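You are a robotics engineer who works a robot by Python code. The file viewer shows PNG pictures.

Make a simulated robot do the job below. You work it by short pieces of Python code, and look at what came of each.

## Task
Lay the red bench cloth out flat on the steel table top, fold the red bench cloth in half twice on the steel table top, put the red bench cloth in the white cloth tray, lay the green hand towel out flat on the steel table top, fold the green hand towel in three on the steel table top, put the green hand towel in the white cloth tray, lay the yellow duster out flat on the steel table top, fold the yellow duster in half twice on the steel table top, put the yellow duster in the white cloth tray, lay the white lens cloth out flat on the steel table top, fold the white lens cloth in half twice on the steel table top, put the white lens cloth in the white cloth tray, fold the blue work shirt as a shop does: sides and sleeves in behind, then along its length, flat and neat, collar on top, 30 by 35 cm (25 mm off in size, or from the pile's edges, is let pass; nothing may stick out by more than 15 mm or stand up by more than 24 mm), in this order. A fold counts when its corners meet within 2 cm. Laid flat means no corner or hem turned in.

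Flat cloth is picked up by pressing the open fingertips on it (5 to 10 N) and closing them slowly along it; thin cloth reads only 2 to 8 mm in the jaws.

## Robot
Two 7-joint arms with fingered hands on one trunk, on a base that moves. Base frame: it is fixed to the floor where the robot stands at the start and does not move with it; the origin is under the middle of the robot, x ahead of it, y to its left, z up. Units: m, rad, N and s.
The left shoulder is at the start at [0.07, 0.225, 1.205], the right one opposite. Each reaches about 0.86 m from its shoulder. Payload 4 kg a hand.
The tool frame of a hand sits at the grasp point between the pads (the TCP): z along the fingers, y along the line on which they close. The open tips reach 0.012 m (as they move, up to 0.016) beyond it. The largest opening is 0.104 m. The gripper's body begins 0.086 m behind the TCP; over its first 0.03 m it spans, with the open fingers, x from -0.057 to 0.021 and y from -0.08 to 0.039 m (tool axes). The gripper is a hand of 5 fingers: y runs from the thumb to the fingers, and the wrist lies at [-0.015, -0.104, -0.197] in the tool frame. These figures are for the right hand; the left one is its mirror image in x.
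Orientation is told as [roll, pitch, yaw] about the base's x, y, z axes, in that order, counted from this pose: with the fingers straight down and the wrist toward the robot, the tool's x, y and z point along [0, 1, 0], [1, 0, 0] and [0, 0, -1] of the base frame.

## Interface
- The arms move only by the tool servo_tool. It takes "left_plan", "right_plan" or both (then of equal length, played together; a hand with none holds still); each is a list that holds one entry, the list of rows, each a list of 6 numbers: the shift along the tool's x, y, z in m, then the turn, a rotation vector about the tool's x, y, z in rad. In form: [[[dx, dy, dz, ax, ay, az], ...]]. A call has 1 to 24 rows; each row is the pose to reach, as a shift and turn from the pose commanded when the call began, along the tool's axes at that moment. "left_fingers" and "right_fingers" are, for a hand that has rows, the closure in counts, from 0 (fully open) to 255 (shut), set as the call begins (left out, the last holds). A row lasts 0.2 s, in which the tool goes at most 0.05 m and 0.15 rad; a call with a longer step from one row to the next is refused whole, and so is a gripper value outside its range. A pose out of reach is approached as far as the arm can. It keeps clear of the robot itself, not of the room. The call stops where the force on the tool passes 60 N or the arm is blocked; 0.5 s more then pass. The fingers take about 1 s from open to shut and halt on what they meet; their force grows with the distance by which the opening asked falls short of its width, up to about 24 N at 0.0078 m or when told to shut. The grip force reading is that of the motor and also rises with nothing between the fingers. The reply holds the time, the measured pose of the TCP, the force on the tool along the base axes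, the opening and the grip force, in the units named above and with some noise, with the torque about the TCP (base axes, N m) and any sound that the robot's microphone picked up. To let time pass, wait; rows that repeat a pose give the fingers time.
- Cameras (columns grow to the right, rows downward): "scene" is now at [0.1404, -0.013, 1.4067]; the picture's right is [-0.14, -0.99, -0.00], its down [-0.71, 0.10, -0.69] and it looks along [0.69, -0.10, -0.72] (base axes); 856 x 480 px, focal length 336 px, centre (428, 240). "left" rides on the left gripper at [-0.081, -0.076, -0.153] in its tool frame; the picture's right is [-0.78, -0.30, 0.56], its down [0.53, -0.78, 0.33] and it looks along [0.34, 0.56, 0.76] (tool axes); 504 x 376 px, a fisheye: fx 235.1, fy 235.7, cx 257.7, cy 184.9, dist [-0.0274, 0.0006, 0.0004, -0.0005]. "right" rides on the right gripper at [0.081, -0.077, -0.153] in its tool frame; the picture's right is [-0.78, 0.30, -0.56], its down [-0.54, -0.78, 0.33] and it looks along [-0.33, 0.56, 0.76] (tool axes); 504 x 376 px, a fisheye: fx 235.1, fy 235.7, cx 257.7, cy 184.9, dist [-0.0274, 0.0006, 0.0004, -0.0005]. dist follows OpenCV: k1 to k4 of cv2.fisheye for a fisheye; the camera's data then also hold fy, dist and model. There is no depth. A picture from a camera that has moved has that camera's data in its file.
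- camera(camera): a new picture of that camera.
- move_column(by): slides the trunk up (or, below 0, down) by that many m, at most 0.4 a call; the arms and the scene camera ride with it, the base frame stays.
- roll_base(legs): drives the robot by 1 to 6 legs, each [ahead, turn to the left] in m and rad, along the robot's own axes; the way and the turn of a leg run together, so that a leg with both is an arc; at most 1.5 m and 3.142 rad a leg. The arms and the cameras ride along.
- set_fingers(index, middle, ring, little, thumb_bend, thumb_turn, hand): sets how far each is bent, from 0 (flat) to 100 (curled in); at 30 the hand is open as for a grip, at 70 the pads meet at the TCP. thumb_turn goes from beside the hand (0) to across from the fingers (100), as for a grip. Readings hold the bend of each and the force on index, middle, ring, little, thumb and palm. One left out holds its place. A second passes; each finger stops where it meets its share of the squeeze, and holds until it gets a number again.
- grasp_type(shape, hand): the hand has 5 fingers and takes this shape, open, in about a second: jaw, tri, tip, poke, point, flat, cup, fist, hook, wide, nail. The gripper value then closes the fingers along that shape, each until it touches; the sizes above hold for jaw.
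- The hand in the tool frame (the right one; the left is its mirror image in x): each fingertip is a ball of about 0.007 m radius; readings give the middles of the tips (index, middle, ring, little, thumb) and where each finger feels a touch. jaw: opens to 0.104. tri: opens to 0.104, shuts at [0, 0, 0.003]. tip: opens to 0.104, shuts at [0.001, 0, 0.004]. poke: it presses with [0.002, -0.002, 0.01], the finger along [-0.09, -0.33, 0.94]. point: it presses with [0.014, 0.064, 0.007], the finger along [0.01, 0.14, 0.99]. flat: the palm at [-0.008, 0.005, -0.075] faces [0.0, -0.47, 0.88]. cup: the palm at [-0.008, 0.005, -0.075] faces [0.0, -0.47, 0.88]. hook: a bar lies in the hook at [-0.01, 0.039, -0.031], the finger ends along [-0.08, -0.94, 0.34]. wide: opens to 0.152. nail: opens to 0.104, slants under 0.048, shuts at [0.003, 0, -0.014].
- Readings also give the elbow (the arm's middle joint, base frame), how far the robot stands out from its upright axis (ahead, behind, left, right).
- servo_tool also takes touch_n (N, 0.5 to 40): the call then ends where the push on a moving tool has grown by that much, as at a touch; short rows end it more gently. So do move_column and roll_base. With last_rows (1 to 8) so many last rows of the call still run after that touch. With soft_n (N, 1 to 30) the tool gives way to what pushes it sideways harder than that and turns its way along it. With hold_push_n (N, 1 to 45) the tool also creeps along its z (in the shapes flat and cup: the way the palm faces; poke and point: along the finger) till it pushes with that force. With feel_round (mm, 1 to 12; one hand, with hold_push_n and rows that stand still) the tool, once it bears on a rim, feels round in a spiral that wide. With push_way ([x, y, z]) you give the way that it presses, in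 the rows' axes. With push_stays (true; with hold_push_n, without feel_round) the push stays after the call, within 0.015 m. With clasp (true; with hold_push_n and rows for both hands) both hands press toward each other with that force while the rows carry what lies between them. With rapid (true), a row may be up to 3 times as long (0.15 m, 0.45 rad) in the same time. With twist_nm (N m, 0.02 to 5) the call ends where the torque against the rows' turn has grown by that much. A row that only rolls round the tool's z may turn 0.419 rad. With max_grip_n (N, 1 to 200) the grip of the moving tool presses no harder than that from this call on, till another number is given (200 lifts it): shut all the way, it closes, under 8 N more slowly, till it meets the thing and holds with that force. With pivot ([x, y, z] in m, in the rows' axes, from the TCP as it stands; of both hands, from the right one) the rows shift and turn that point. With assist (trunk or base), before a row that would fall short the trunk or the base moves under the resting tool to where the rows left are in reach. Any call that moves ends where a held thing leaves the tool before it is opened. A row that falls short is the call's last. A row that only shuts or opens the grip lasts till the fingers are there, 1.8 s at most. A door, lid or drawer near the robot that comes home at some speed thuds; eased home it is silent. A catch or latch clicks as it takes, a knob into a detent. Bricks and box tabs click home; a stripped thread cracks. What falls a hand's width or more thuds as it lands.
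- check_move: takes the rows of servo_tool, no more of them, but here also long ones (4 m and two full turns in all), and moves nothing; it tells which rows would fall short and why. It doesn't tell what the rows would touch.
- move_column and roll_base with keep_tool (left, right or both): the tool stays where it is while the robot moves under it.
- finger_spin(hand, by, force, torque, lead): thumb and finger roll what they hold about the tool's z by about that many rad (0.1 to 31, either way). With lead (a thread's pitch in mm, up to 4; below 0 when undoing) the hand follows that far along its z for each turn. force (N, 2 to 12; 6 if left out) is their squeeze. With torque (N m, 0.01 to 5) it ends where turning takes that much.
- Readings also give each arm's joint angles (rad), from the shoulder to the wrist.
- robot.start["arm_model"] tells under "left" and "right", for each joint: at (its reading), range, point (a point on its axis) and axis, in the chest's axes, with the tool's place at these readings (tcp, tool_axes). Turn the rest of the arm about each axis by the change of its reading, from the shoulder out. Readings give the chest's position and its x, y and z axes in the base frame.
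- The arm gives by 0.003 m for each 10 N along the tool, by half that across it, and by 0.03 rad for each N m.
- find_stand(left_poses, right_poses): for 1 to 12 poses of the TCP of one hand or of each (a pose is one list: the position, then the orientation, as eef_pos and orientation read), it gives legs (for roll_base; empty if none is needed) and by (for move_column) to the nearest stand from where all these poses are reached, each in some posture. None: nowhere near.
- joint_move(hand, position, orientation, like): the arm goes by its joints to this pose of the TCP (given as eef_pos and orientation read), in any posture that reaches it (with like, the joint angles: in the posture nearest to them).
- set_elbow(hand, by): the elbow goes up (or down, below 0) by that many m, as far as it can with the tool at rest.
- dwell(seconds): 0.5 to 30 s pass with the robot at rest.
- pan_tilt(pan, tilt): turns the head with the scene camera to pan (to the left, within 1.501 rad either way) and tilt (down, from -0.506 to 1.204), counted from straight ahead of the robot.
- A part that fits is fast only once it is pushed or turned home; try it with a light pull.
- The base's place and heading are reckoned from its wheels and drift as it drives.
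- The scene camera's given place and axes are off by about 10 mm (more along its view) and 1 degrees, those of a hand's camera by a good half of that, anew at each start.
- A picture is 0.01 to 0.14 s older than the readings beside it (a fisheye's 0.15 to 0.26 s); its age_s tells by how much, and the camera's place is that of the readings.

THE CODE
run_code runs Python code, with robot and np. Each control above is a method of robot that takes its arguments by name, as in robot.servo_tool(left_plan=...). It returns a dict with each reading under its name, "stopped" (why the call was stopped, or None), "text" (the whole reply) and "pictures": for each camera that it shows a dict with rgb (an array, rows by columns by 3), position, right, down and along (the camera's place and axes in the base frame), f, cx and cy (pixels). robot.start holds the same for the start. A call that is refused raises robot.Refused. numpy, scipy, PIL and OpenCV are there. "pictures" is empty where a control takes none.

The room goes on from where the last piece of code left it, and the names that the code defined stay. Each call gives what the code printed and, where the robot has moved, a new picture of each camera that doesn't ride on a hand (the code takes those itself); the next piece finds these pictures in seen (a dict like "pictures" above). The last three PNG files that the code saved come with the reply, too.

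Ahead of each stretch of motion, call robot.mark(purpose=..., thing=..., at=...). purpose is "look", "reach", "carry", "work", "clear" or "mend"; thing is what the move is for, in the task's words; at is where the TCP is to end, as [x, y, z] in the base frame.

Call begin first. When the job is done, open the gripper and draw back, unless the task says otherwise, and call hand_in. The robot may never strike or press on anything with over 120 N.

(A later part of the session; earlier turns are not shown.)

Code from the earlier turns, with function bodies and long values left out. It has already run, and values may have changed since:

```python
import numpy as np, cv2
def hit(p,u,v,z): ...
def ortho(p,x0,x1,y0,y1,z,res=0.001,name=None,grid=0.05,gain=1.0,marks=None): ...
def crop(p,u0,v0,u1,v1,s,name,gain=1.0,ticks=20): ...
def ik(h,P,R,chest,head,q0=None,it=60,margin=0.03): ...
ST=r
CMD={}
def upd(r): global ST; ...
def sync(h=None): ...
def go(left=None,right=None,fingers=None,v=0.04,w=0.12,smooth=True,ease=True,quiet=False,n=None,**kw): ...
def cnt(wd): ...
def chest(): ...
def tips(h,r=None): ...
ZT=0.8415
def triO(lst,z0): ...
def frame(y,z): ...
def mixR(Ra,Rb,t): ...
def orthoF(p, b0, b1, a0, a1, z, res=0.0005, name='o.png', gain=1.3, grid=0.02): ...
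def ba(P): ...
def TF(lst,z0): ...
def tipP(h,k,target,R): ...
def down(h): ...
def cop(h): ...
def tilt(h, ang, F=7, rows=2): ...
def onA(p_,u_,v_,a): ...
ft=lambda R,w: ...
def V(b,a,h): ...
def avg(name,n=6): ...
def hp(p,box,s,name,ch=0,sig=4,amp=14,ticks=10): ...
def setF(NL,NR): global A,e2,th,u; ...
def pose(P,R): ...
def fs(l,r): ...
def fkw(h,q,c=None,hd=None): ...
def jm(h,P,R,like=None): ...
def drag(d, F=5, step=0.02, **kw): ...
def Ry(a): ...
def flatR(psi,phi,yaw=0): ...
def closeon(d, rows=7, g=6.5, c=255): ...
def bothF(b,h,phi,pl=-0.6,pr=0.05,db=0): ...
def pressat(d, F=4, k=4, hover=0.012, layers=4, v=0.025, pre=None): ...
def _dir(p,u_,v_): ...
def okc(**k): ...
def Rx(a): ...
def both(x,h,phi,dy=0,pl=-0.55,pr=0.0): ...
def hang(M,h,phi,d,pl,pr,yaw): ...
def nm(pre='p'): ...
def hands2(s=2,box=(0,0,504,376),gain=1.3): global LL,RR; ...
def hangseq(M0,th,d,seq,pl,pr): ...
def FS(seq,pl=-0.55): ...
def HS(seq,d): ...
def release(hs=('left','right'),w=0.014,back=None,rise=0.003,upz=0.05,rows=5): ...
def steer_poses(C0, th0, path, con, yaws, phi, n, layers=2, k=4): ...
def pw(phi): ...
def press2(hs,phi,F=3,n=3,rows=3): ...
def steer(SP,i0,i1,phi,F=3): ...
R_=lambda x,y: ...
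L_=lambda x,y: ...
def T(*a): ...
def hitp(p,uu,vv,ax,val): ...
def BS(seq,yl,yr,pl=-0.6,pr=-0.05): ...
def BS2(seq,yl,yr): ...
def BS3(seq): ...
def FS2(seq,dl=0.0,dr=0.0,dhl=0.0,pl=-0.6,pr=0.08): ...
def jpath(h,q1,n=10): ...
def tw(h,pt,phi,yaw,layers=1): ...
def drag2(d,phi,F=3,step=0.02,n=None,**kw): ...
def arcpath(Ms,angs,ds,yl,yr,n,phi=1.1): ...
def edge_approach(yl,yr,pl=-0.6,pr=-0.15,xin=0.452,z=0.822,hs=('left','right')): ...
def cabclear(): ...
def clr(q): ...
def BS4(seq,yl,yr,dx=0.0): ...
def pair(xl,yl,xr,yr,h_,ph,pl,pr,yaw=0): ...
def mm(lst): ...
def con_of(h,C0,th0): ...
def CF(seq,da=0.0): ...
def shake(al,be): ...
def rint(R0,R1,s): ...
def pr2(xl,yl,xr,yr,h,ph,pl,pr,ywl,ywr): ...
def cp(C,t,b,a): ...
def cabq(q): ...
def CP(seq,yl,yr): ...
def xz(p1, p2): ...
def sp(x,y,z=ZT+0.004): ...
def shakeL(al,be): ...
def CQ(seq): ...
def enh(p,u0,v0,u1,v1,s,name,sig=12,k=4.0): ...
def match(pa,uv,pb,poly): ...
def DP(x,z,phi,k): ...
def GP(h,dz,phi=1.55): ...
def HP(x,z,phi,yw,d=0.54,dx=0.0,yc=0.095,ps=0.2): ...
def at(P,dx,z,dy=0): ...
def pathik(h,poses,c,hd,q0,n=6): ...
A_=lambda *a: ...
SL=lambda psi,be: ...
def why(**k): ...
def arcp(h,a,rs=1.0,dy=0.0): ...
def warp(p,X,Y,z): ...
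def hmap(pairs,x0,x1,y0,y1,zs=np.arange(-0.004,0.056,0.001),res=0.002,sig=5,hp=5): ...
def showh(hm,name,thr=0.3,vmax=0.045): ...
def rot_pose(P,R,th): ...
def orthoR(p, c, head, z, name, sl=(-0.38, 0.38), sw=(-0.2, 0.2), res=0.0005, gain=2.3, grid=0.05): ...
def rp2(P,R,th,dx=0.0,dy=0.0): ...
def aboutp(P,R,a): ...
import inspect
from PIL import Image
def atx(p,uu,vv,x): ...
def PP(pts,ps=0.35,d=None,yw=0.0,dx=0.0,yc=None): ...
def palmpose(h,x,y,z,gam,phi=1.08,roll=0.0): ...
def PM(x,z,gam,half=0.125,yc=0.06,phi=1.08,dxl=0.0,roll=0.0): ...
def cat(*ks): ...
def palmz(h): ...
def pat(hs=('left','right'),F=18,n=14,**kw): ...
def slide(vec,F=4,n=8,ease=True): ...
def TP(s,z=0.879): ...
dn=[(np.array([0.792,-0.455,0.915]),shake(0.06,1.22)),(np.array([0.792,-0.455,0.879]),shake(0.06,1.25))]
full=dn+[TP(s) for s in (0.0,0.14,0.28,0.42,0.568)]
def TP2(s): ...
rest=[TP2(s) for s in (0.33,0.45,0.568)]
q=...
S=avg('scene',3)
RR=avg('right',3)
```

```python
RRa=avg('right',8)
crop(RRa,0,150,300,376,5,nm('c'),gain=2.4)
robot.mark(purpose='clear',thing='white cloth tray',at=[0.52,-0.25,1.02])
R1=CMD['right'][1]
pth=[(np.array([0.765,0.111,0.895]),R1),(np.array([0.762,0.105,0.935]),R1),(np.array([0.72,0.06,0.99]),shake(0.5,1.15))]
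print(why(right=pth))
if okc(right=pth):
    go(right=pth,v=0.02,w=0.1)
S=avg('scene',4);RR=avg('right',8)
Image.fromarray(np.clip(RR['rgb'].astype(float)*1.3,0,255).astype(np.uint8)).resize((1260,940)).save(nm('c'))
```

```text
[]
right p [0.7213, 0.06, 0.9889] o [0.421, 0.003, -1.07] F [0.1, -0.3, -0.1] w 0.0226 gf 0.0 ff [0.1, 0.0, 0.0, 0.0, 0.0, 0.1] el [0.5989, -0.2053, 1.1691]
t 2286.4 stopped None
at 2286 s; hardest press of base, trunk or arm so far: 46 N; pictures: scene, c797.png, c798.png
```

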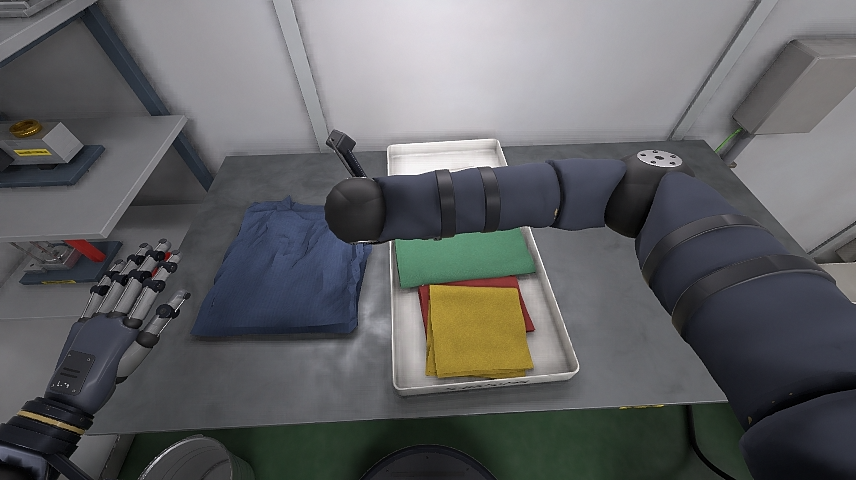

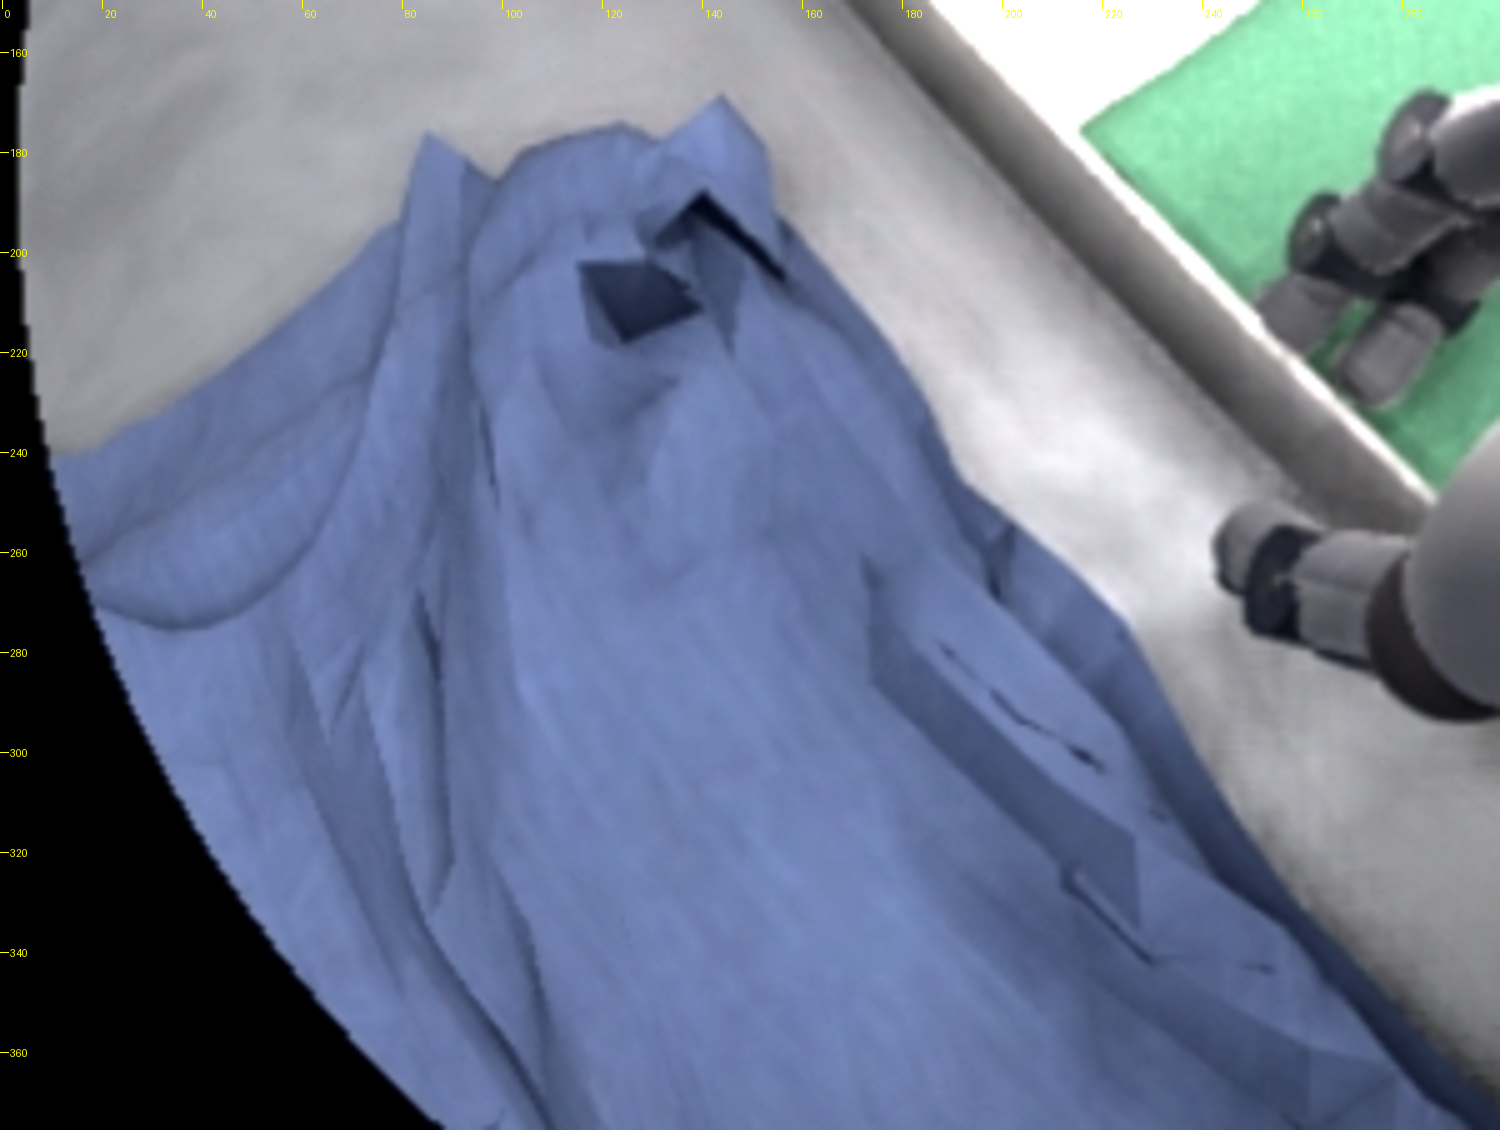

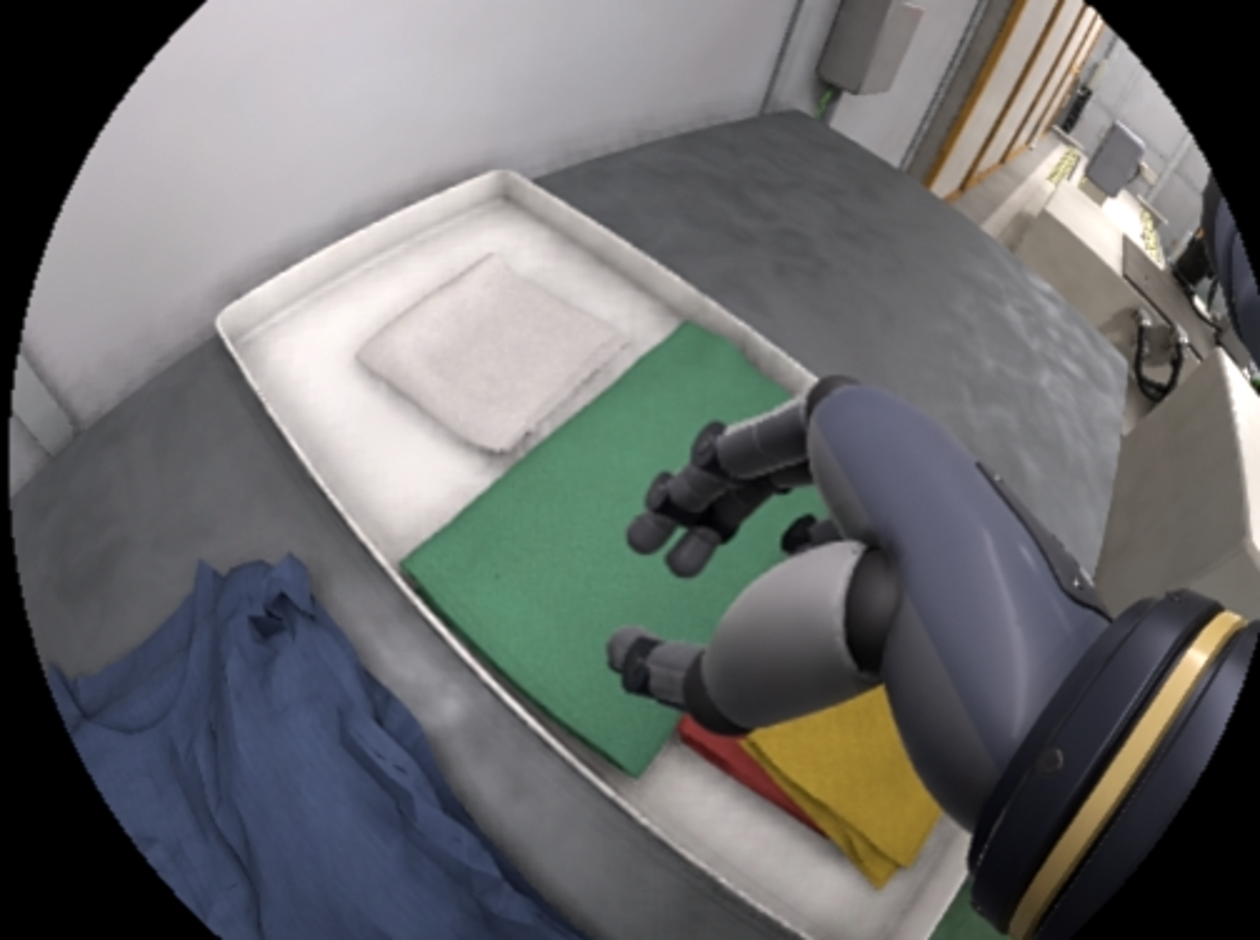

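```python
crop(RR,60,205,200,330,9,nm('c'),gain=2.4)
print('ridge');T((RRa,140,187),(RR,113,236.5),(S,364,209))
print('dent rim');T((RRa,115,201.5),(RR,100.5,246),(S,353,209.5))
print('corner');T((RRa,144,168),(RR,116,220.5),(S,372,205))
print('side ridge');T((RRa,226,316),(RR,161,316))
hm=hmap([(S,RRa),(RRa,RR),(S,RR)],0.66,0.95,0.12,0.33,zs=np.arange(-0.004,0.06,0.001))
showh(hm,nm('m'),vmax=0.06)
crop(S,385,220,585,400,7,nm('c'),gain=1.3)
```

```text
ridge
[0.858  0.1749 0.8781] [0.0015, 0.0019, 0.0012]
dent rim
[0.8596 0.2001 0.8749] [0.0022, 0.0031, 0.0013]
corner
[0.8842 0.1613 0.8639] [0.0012, 0.0019, 0.0012]
side ridge
[0.735  0.1788 0.8813] [0.0012, 0.0012]
at 2286 s; hardest press of base, trunk or arm so far: 46 N; pictures: c799.png, m800.png, c801.png
```

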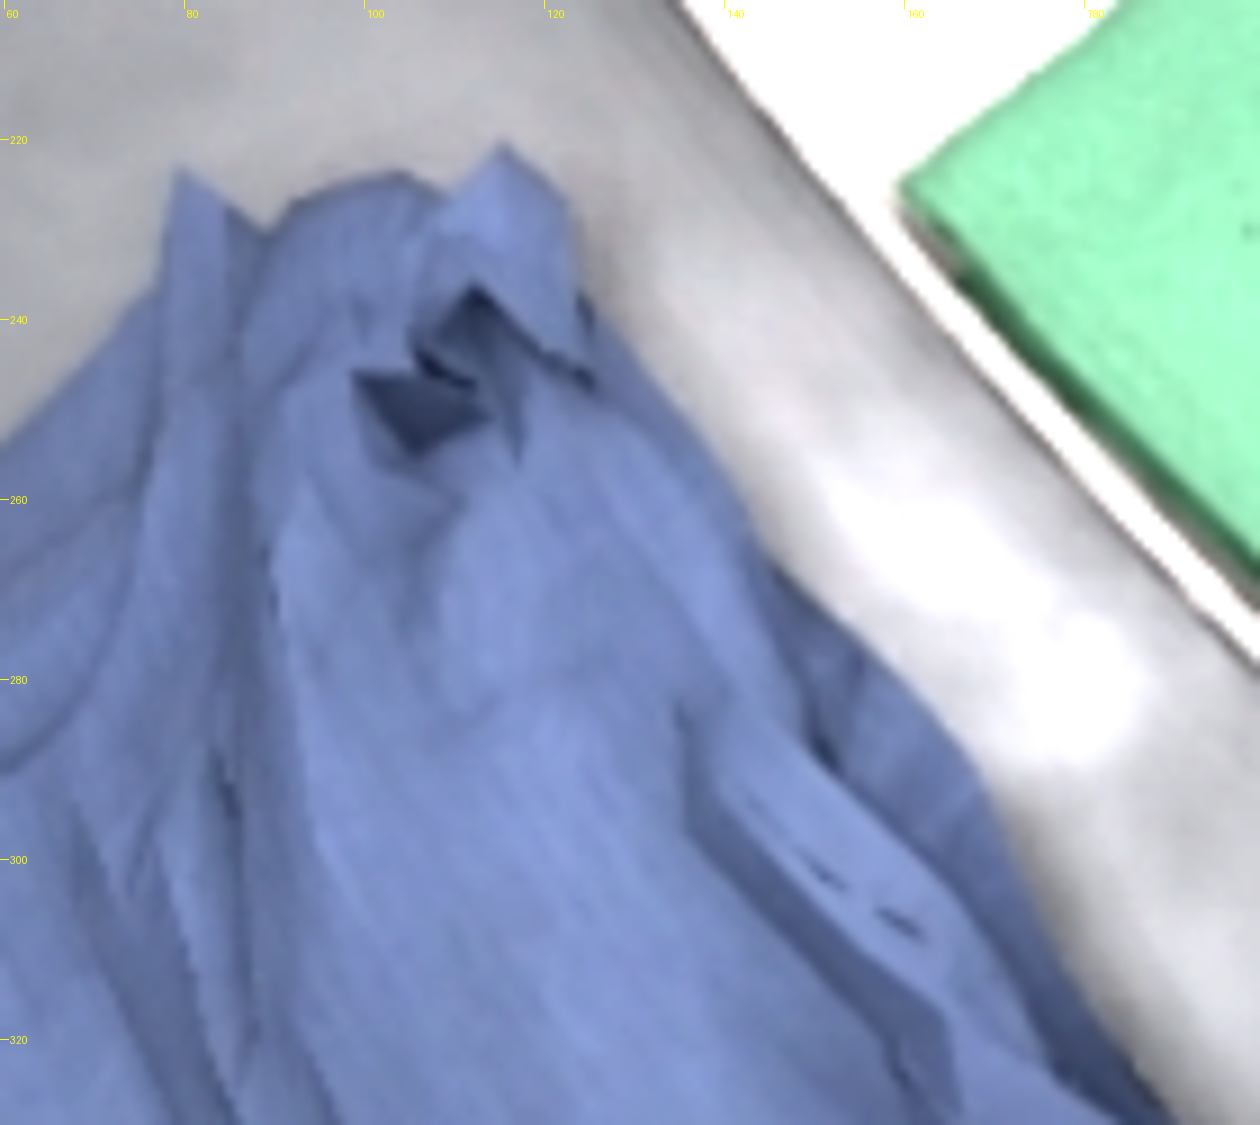

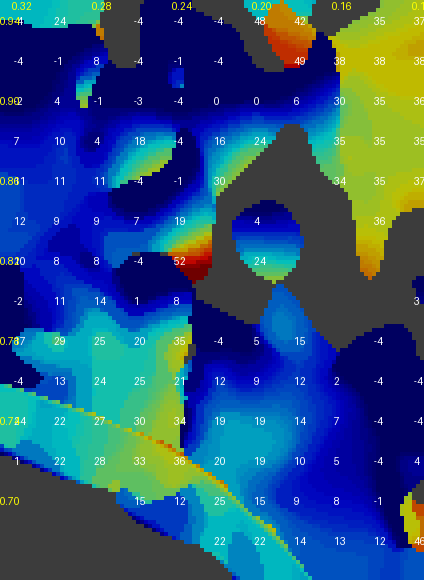

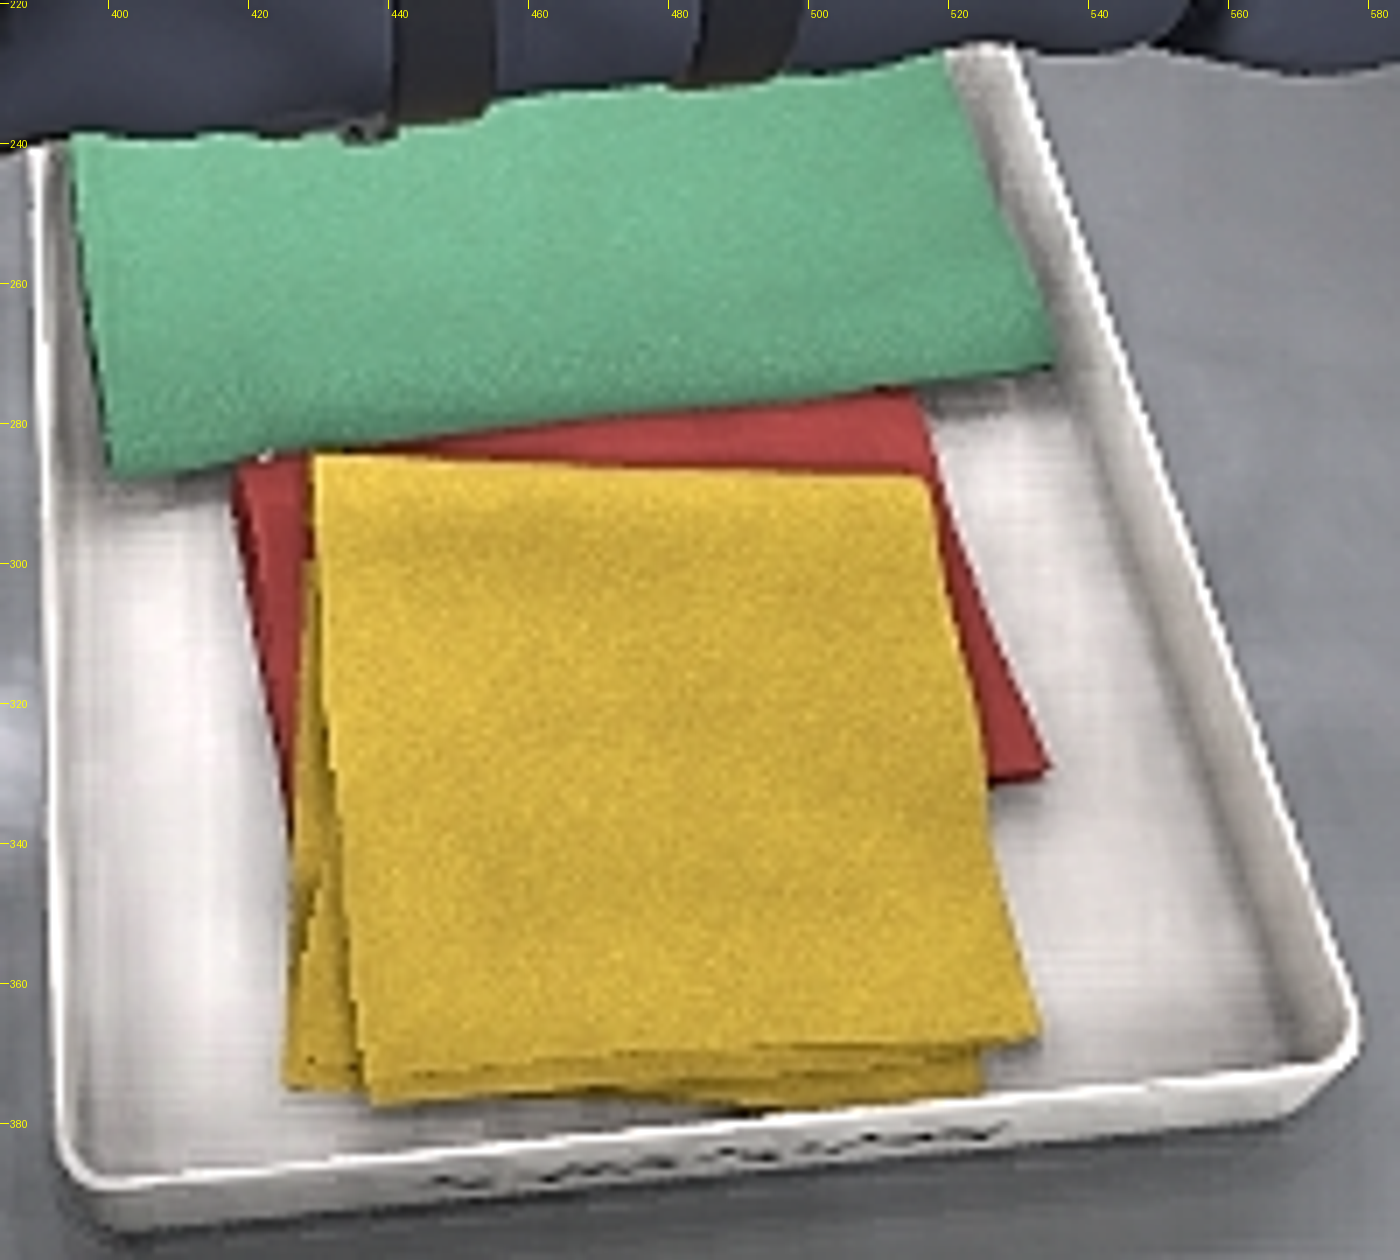

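```python
S=avg('scene',10);RR=avg('right',12)
crop(RR,290,280,390,370,12,nm('c'),gain=2.2)
crop(S,412,345,462,388,24,nm('c'),gain=1.2)
```

```text
at 2286 s; hardest press of base, trunk or arm so far: 46 N; pictures: c802.png, c803.png
```

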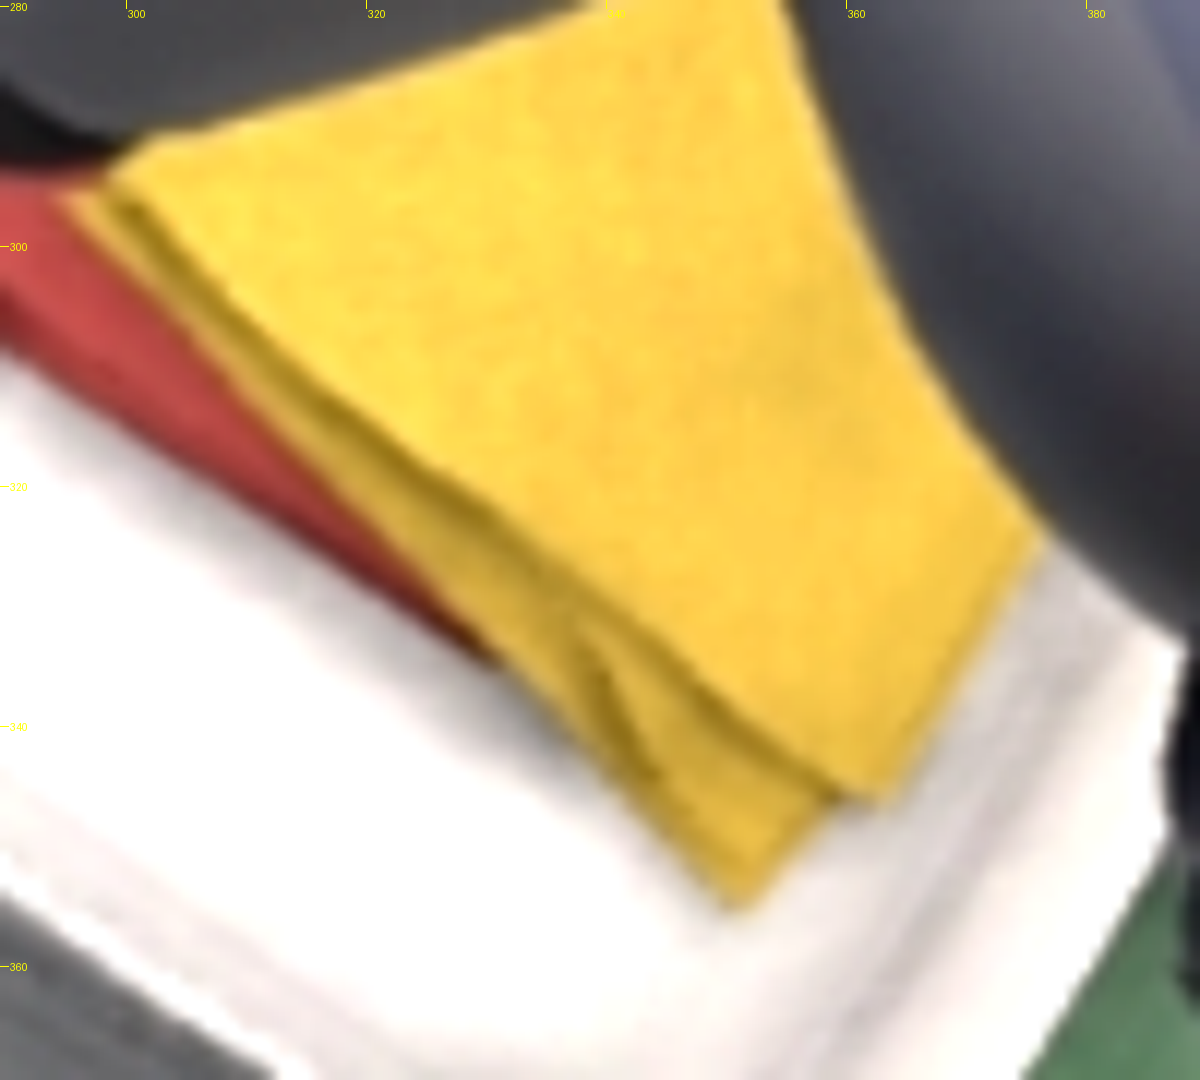

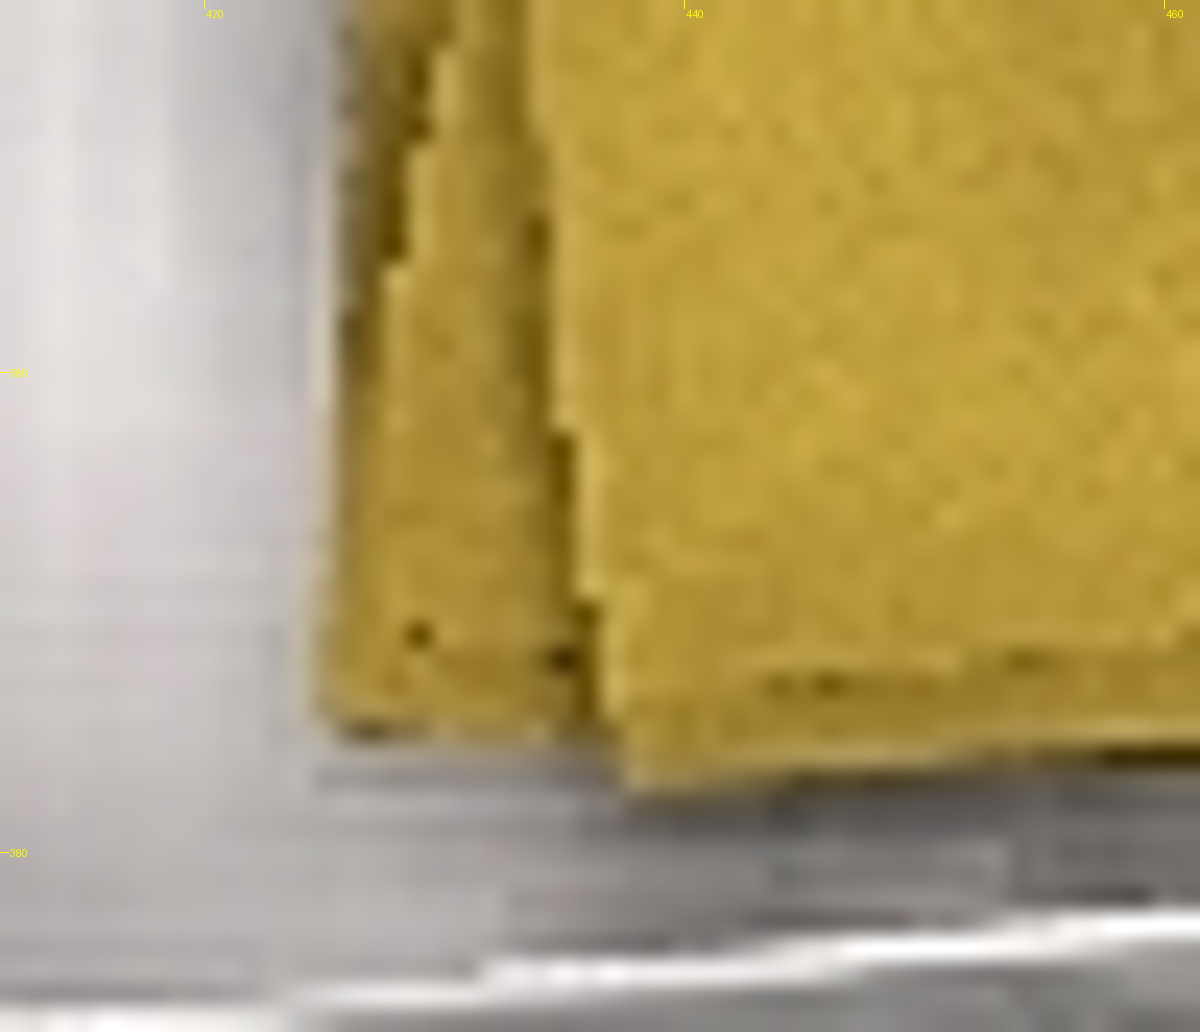

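```python
A=T((S,424.6,375.0),(RR,351,356.3))
B=T((S,437.4,377.6),(RR,362.5,347.8))
C=T((S,436.8,374.3),(RR,360.5,346))
for nme,(a,b),zs_ in (('L1',(424.6,375.0),0.848),('L3',(437.4,377.6),0.854),('L4',(436.8,374.3),0.858),('topR',(533.3,368),0.862),('botR',(525,375),0.852),('farL',(429,284.5),0.885),('farR',(517,287.5),0.885),('rimL',(400,388.5),0.883),('rimR',(570,371),0.883),('rimRR',(578,364),0.883),('rimLL',(392.5,375),0.883)):
    print(nme,np.round(hit(S,a,b,zs_),4))
print(np.linalg.norm(A-B),np.linalg.norm(A-C))
print(np.round(ST['right_joint angles'],2),np.round(ST['left_joint angles'],2))
```

```text
[0.5078 0.0372 0.8448] [0.001, 0.001]
[0.5023 0.0161 0.8487] [0.0014, 0.0014]
[0.5077 0.0166 0.849 ] [0.0009, 0.0009]
L1 [0.5072 0.0363 0.848 ]
L3 [0.5014 0.0149 0.854 ]
L4 [0.5055 0.0159 0.858 ]
topR [ 0.5144 -0.1439  0.862 ]
botR [ 0.506 -0.131  0.852]
farL [0.6601 0.0287 0.885 ]
farR [ 0.6532 -0.1346  0.885 ]
rimL [0.4772 0.0734 0.883 ]
rimR [ 0.5033 -0.1948  0.883 ]
rimRR [ 0.5142 -0.2104  0.883 ]
rimLL [0.4973 0.0864 0.883 ]
0.022153797314294826 0.0210364355266105
[ 1.33  0.12 -1.6   1.79  0.7  -2.01  2.75] [ 1.93  2.56 -2.56  2.44  0.08  0.13  0.67]
at 2286 s; hardest press of base, trunk or arm so far: 46 N; pictures: none, as the robot has not moved
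```

```python
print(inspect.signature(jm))
RL_=flatR(0,1.58,-0.35); RR_=flatR(0,1.58,0.35)
for bx in (0.07,0.10):
    c=np.array([bx,0.036,1.246])
    for h,P,R,q0 in (('left',[0.54,0.05,0.96],RL_,[0.2,0.3,-0.4,1.9,0.3,-1.3,0.4]),('left',[0.535,0.044,0.856],RL_,[0.2,0.3,-0.4,1.9,0.3,-1.3,0.4]),('right',[0.54,-0.17,0.96],RR_,[0.2,0.5,-0.4,1.9,0.3,-1.3,0.4]),('right',[0.535,-0.15,0.86],RR_,[0.2,0.5,-0.4,1.9,0.3,-1.3,0.4])):
        q,e,el=ik(h,np.array(P),R,c,0.008,q0=np.array(q0)); print(bx,h,np.round(q,2),round(float(e),4),np.round(el,2))
```

```text
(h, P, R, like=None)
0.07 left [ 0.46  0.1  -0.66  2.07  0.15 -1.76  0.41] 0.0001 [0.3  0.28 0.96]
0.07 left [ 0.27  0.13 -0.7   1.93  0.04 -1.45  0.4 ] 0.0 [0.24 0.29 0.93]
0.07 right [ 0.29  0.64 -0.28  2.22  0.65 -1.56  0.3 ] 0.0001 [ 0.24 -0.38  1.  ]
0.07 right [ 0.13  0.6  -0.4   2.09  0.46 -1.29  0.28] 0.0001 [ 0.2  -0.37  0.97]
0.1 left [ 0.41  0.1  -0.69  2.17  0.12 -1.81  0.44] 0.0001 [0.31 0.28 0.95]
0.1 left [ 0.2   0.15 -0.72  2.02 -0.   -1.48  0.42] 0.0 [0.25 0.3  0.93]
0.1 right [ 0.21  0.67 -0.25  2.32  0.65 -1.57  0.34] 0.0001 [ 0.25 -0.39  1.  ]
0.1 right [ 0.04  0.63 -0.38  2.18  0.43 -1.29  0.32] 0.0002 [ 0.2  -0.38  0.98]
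at 2286 s; hardest press of base, trunk or arm so far: 46 N; pictures: none, as the robot has not moved
```

```python
robot.mark(purpose='mend',thing='yellow duster',at=[0.535,-0.15,0.86])
upd(robot.roll_base(legs=[[-0.14,0.0]])); sync()
print(chest(),ST['stopped'],ST['left_eef_pos'],ST['right_eef_pos'])
R1=CMD['right'][1]
pth=[(np.array([0.565,-0.06,0.98]),rint(R1,RR_,0.5)),(np.array([0.545,-0.172,0.95]),RR_)]
print(why(right=pth))
if okc(right=pth):
    go(right=pth,fingers={'right':cnt(0.004)},v=0.03,w=0.12)
print(np.round(ST['right_joint angles'],2),cabclear())
```

```text
(array([0.0678, 0.0358, 1.2459]), 0.006) None [0.3978, 0.3685, 1.0006] [0.5776, 0.0582, 0.9897]
[]
right p [0.5455, -0.1705, 0.9494] o [0.002, 0.006, 0.352] F [0.1, 0.6, -0.8] w 0.0038 gf 0.1 ff [0.1, 0.0, 0.0, 0.0, 0.0, 0.0] el [0.3093, -0.4743, 1.252]
t 2291.6 stopped None 
[ 1.65  1.1  -2.03  2.19  0.78 -0.84  1.08] 0.379
at 2292 s; hardest press of base, trunk or arm so far: 46 N; pictures: scene
```

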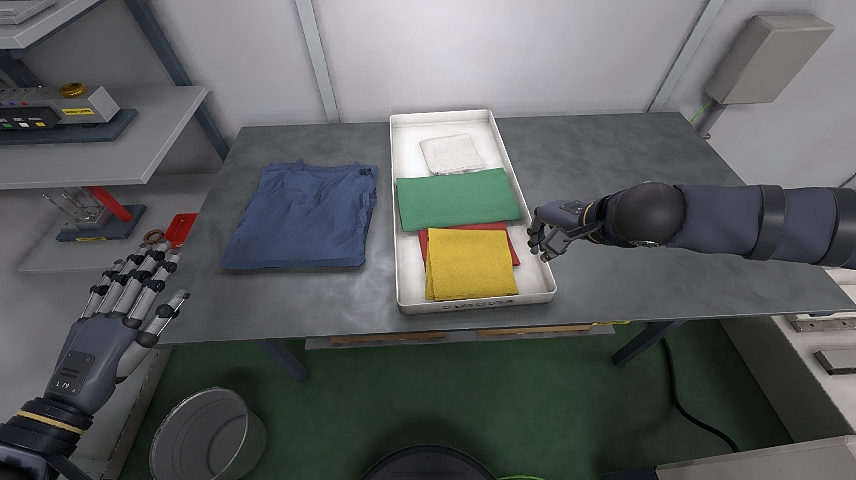

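```python
upd(robot.grasp_type(shape='tri',hand='left')); sync()
pth=[(np.array([0.46,0.27,1.0]),rint(CMD['left'][1],RL_,0.35)),(np.array([0.52,0.14,0.985]),rint(CMD['left'][1],RL_,0.75)),(np.array([0.54,0.052,0.95]),RL_)]
print(why(left=pth))
try:
    jm('left',np.array([0.54,0.055,0.965]),RL_,like=[0.42,0.2,-0.6,2.07,0.2,-1.7,0.41])
except robot.Refused as e: print(e)
print(np.round(ST['left_joint angles'],2),ST['left_elbow'],ST['stopped'])
hands2(s=1.8,gain=1.3)
```

```text
['left hand would fall short: row 1, 2, 3 (row 1: joint 2, 3 at its end (1 is at the shoulder); short by 0.107 m and 0.262 rad; another posture of the arm reaches the last pose; with assist the robot looks for a place from which the']
it found no way there; nothing moved
[ 1.93  2.56 -2.56  2.44  0.08  0.13  0.67] [-0.1124, 0.4499, 1.1364] None
at 2293 s; hardest press of base, trunk or arm so far: 46 N; pictures: scene, h804.png
```

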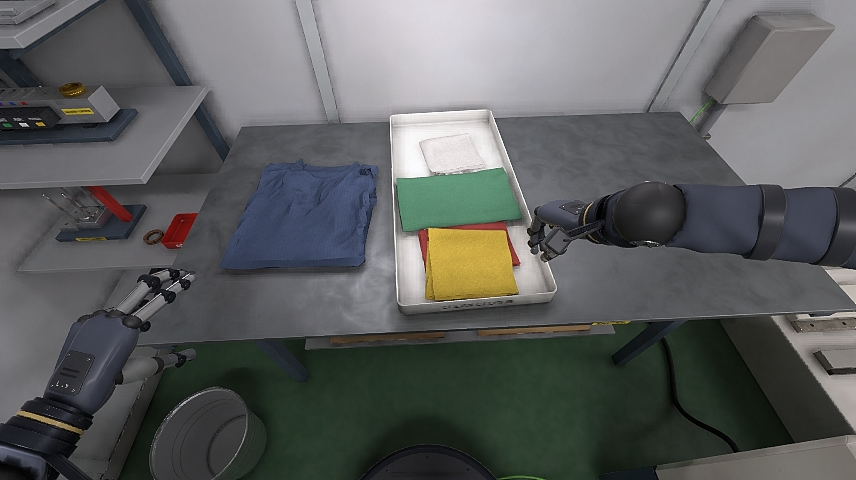

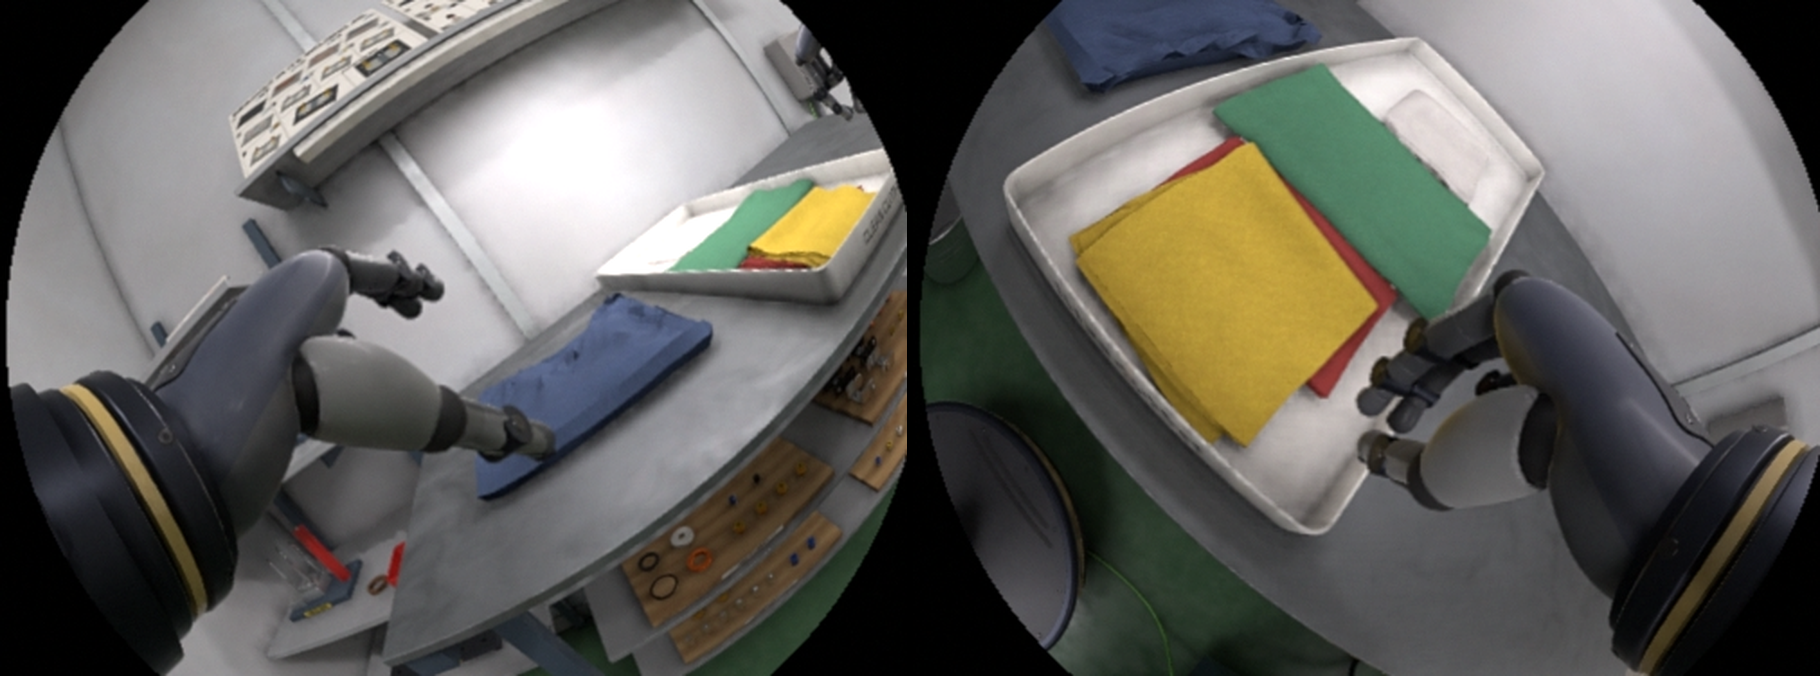

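```python
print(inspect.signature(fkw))
ch,hd=chest(); qa=np.array(ST['left_joint angles'])
def trace(qa,qb,h='left'):
    out=[]
    for t in np.linspace(0,1,7):
        r=fkw(h,qa+(qb-qa)*t,ch,hd); out.append((np.round(r[0],2).tolist(),np.round(r[2],2).tolist() if len(r)>2 and np.size(r[2])==3 else None))
    return out
for q0 in ([0.42,0.2,-0.6,2.07,0.2,-1.7,0.41],[1.2,0.6,-1.5,2.1,0.6,-1.3,1.0],[1.7,0.8,-2.0,2.1,0.7,-1.0,1.2]):
    q,e,el=ik('left',np.array([0.54,0.06,0.97]),RL_,ch,hd,q0=np.array(q0)); print(np.round(q,2),e,np.round(el,2))
    for o in trace(qa,q): print('   ',o)
```

```text
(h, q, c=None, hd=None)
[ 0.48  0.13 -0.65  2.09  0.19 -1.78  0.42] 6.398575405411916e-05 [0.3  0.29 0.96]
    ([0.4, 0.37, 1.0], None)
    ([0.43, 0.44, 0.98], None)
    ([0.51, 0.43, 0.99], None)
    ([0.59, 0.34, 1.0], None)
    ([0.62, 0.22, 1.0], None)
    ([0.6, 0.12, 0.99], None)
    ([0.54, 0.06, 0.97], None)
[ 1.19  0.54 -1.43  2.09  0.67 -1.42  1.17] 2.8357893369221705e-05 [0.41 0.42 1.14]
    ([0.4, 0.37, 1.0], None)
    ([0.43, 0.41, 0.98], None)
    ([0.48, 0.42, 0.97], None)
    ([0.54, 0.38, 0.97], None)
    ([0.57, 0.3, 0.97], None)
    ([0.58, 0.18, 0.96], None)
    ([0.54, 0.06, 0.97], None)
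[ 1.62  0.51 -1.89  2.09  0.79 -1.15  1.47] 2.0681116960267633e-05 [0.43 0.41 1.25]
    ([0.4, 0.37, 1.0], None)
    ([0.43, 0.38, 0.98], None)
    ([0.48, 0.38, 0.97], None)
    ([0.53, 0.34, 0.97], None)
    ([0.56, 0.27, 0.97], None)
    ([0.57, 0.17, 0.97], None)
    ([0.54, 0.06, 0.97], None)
at 2293 s; hardest press of base, trunk or arm so far: 46 N; pictures: none, as the robot has not moved
```

```python
done=False
for P,like in (([0.54,0.07,0.975],[1.19,0.54,-1.43,2.09,0.67,-1.42,1.17]),([0.54,0.07,0.975],[1.62,0.51,-1.89,2.09,0.79,-1.15,1.47]),([0.54,0.15,0.985],[1.6,0.9,-1.9,2.2,0.7,-1.0,1.2])):
    t0=ST['t']
    try:
        jm('left',np.array(P),RL_,like=like)
    except robot.Refused as e: print(e)
    if abs(ST['left_eef_pos'][1]-0.3685)>0.02: break
print(np.round(ST['left_joint angles'],2),ST['left_elbow'],ST['stopped'],ST['left_eef_pos'])
hands2(s=1.8,gain=1.3)
```

```text
left p [0.5401, 0.0693, 0.9754] o [0.001, 0.007, -0.347] F [0.0, 1.0, -0.4] w 0.0985 gf 0.1 ff [0.0, 0.0, 0.0, 0.0, 0.0, 0.1] el [0.4025, 0.4242, 1.1297]
t 2298.6 stopped None 
[1.143, 0.564, -1.367, 2.115, 0.668, -1.445, 1.122]
[ 1.14  0.56 -1.37  2.12  0.67 -1.44  1.12] [0.4025, 0.4242, 1.1297] None [0.5401, 0.0693, 0.9754]
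at 2299 s; hardest press of base, trunk or arm so far: 46 N; pictures: scene, h805.png
```

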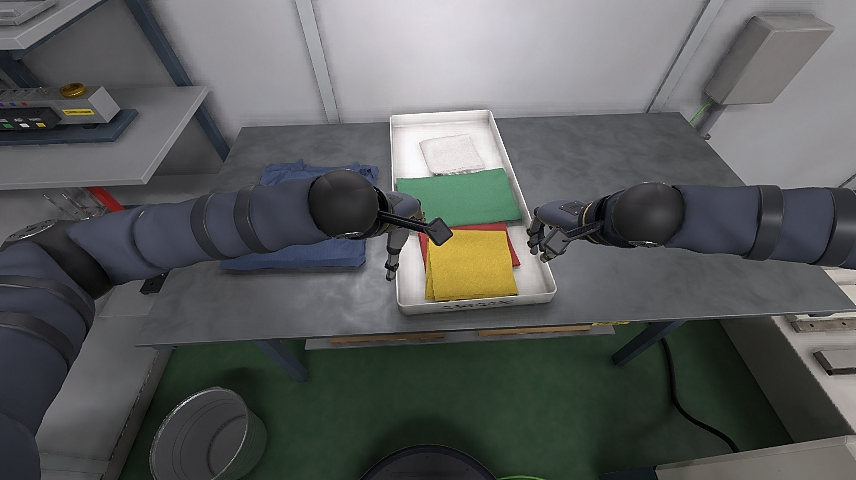

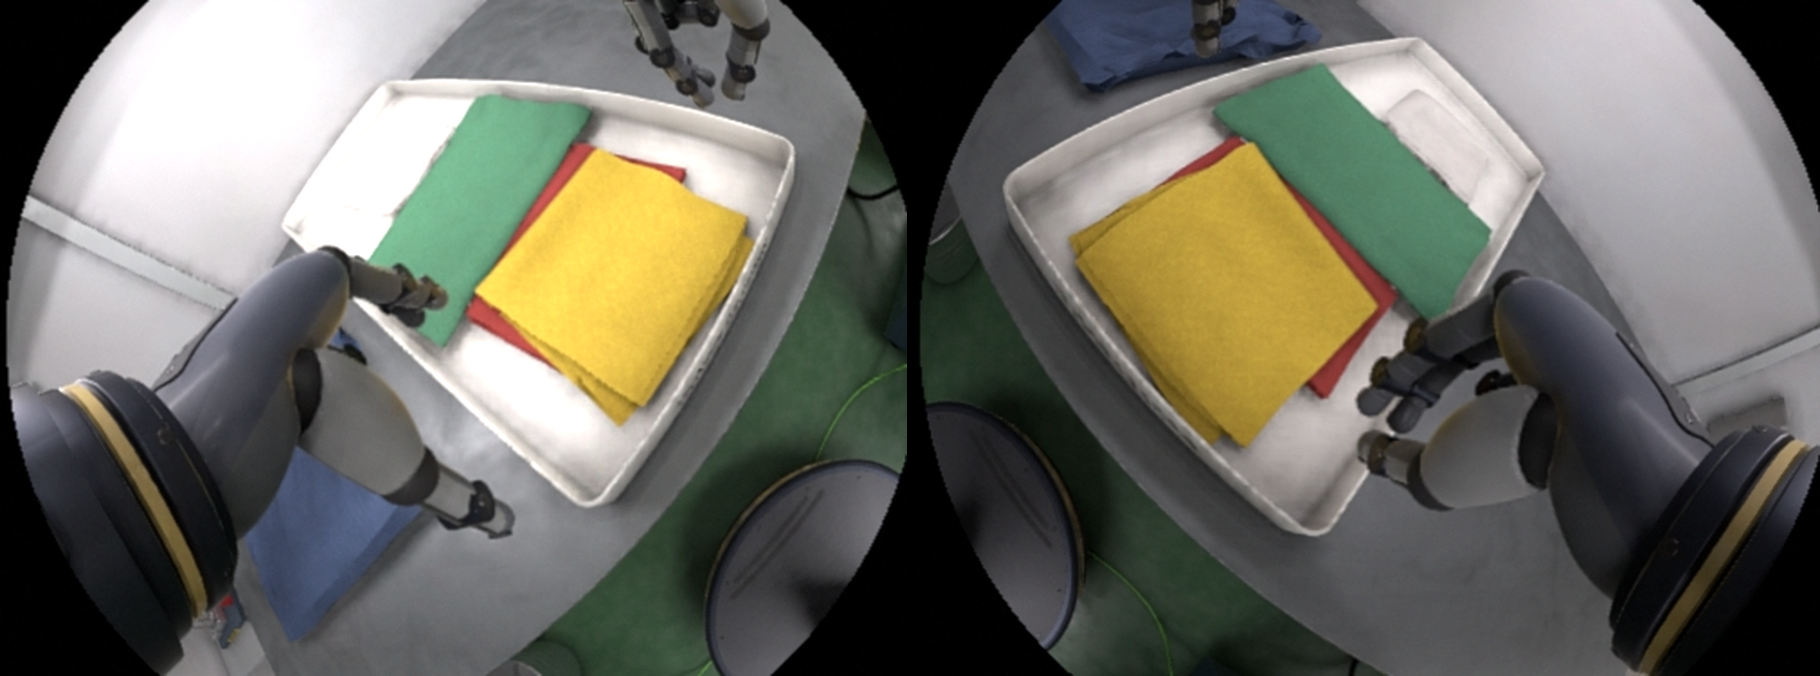

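```python
S=avg('scene',6);LL=avg('left',10);RR=avg('right',10)
crop(LL,290,90,450,260,7,nm('c'),gain=1.2)
crop(RR,70,90,250,270,7,nm('c'),gain=1.5)
print('L1');T((LL,346,237),(RR,89.5,133.5),(S,425.3,299))
print('L3');T((LL,355.5,227),(RR,93.5,145),(S,435,301))
print('topR');T((LL,416,119.5),(RR,187.5,248.5),(S,518,293))
print('botR');T((LL,419,133),(RR,169.5,246.5))
```

```text
L1
[0.5086 0.0342 0.8425] [0.0043, 0.0029, 0.0017]
L3
[0.5058 0.0165 0.8424] [0.0026, 0.0025, 0.0003]
topR
[ 0.5194 -0.1476  0.8509] [0.0018, 0.0022, 0.0018]
botR
[ 0.5064 -0.1334  0.849 ] [0.0015, 0.0015]
at 2299 s; hardest press of base, trunk or arm so far: 46 N; pictures: c806.png, c807.png
```

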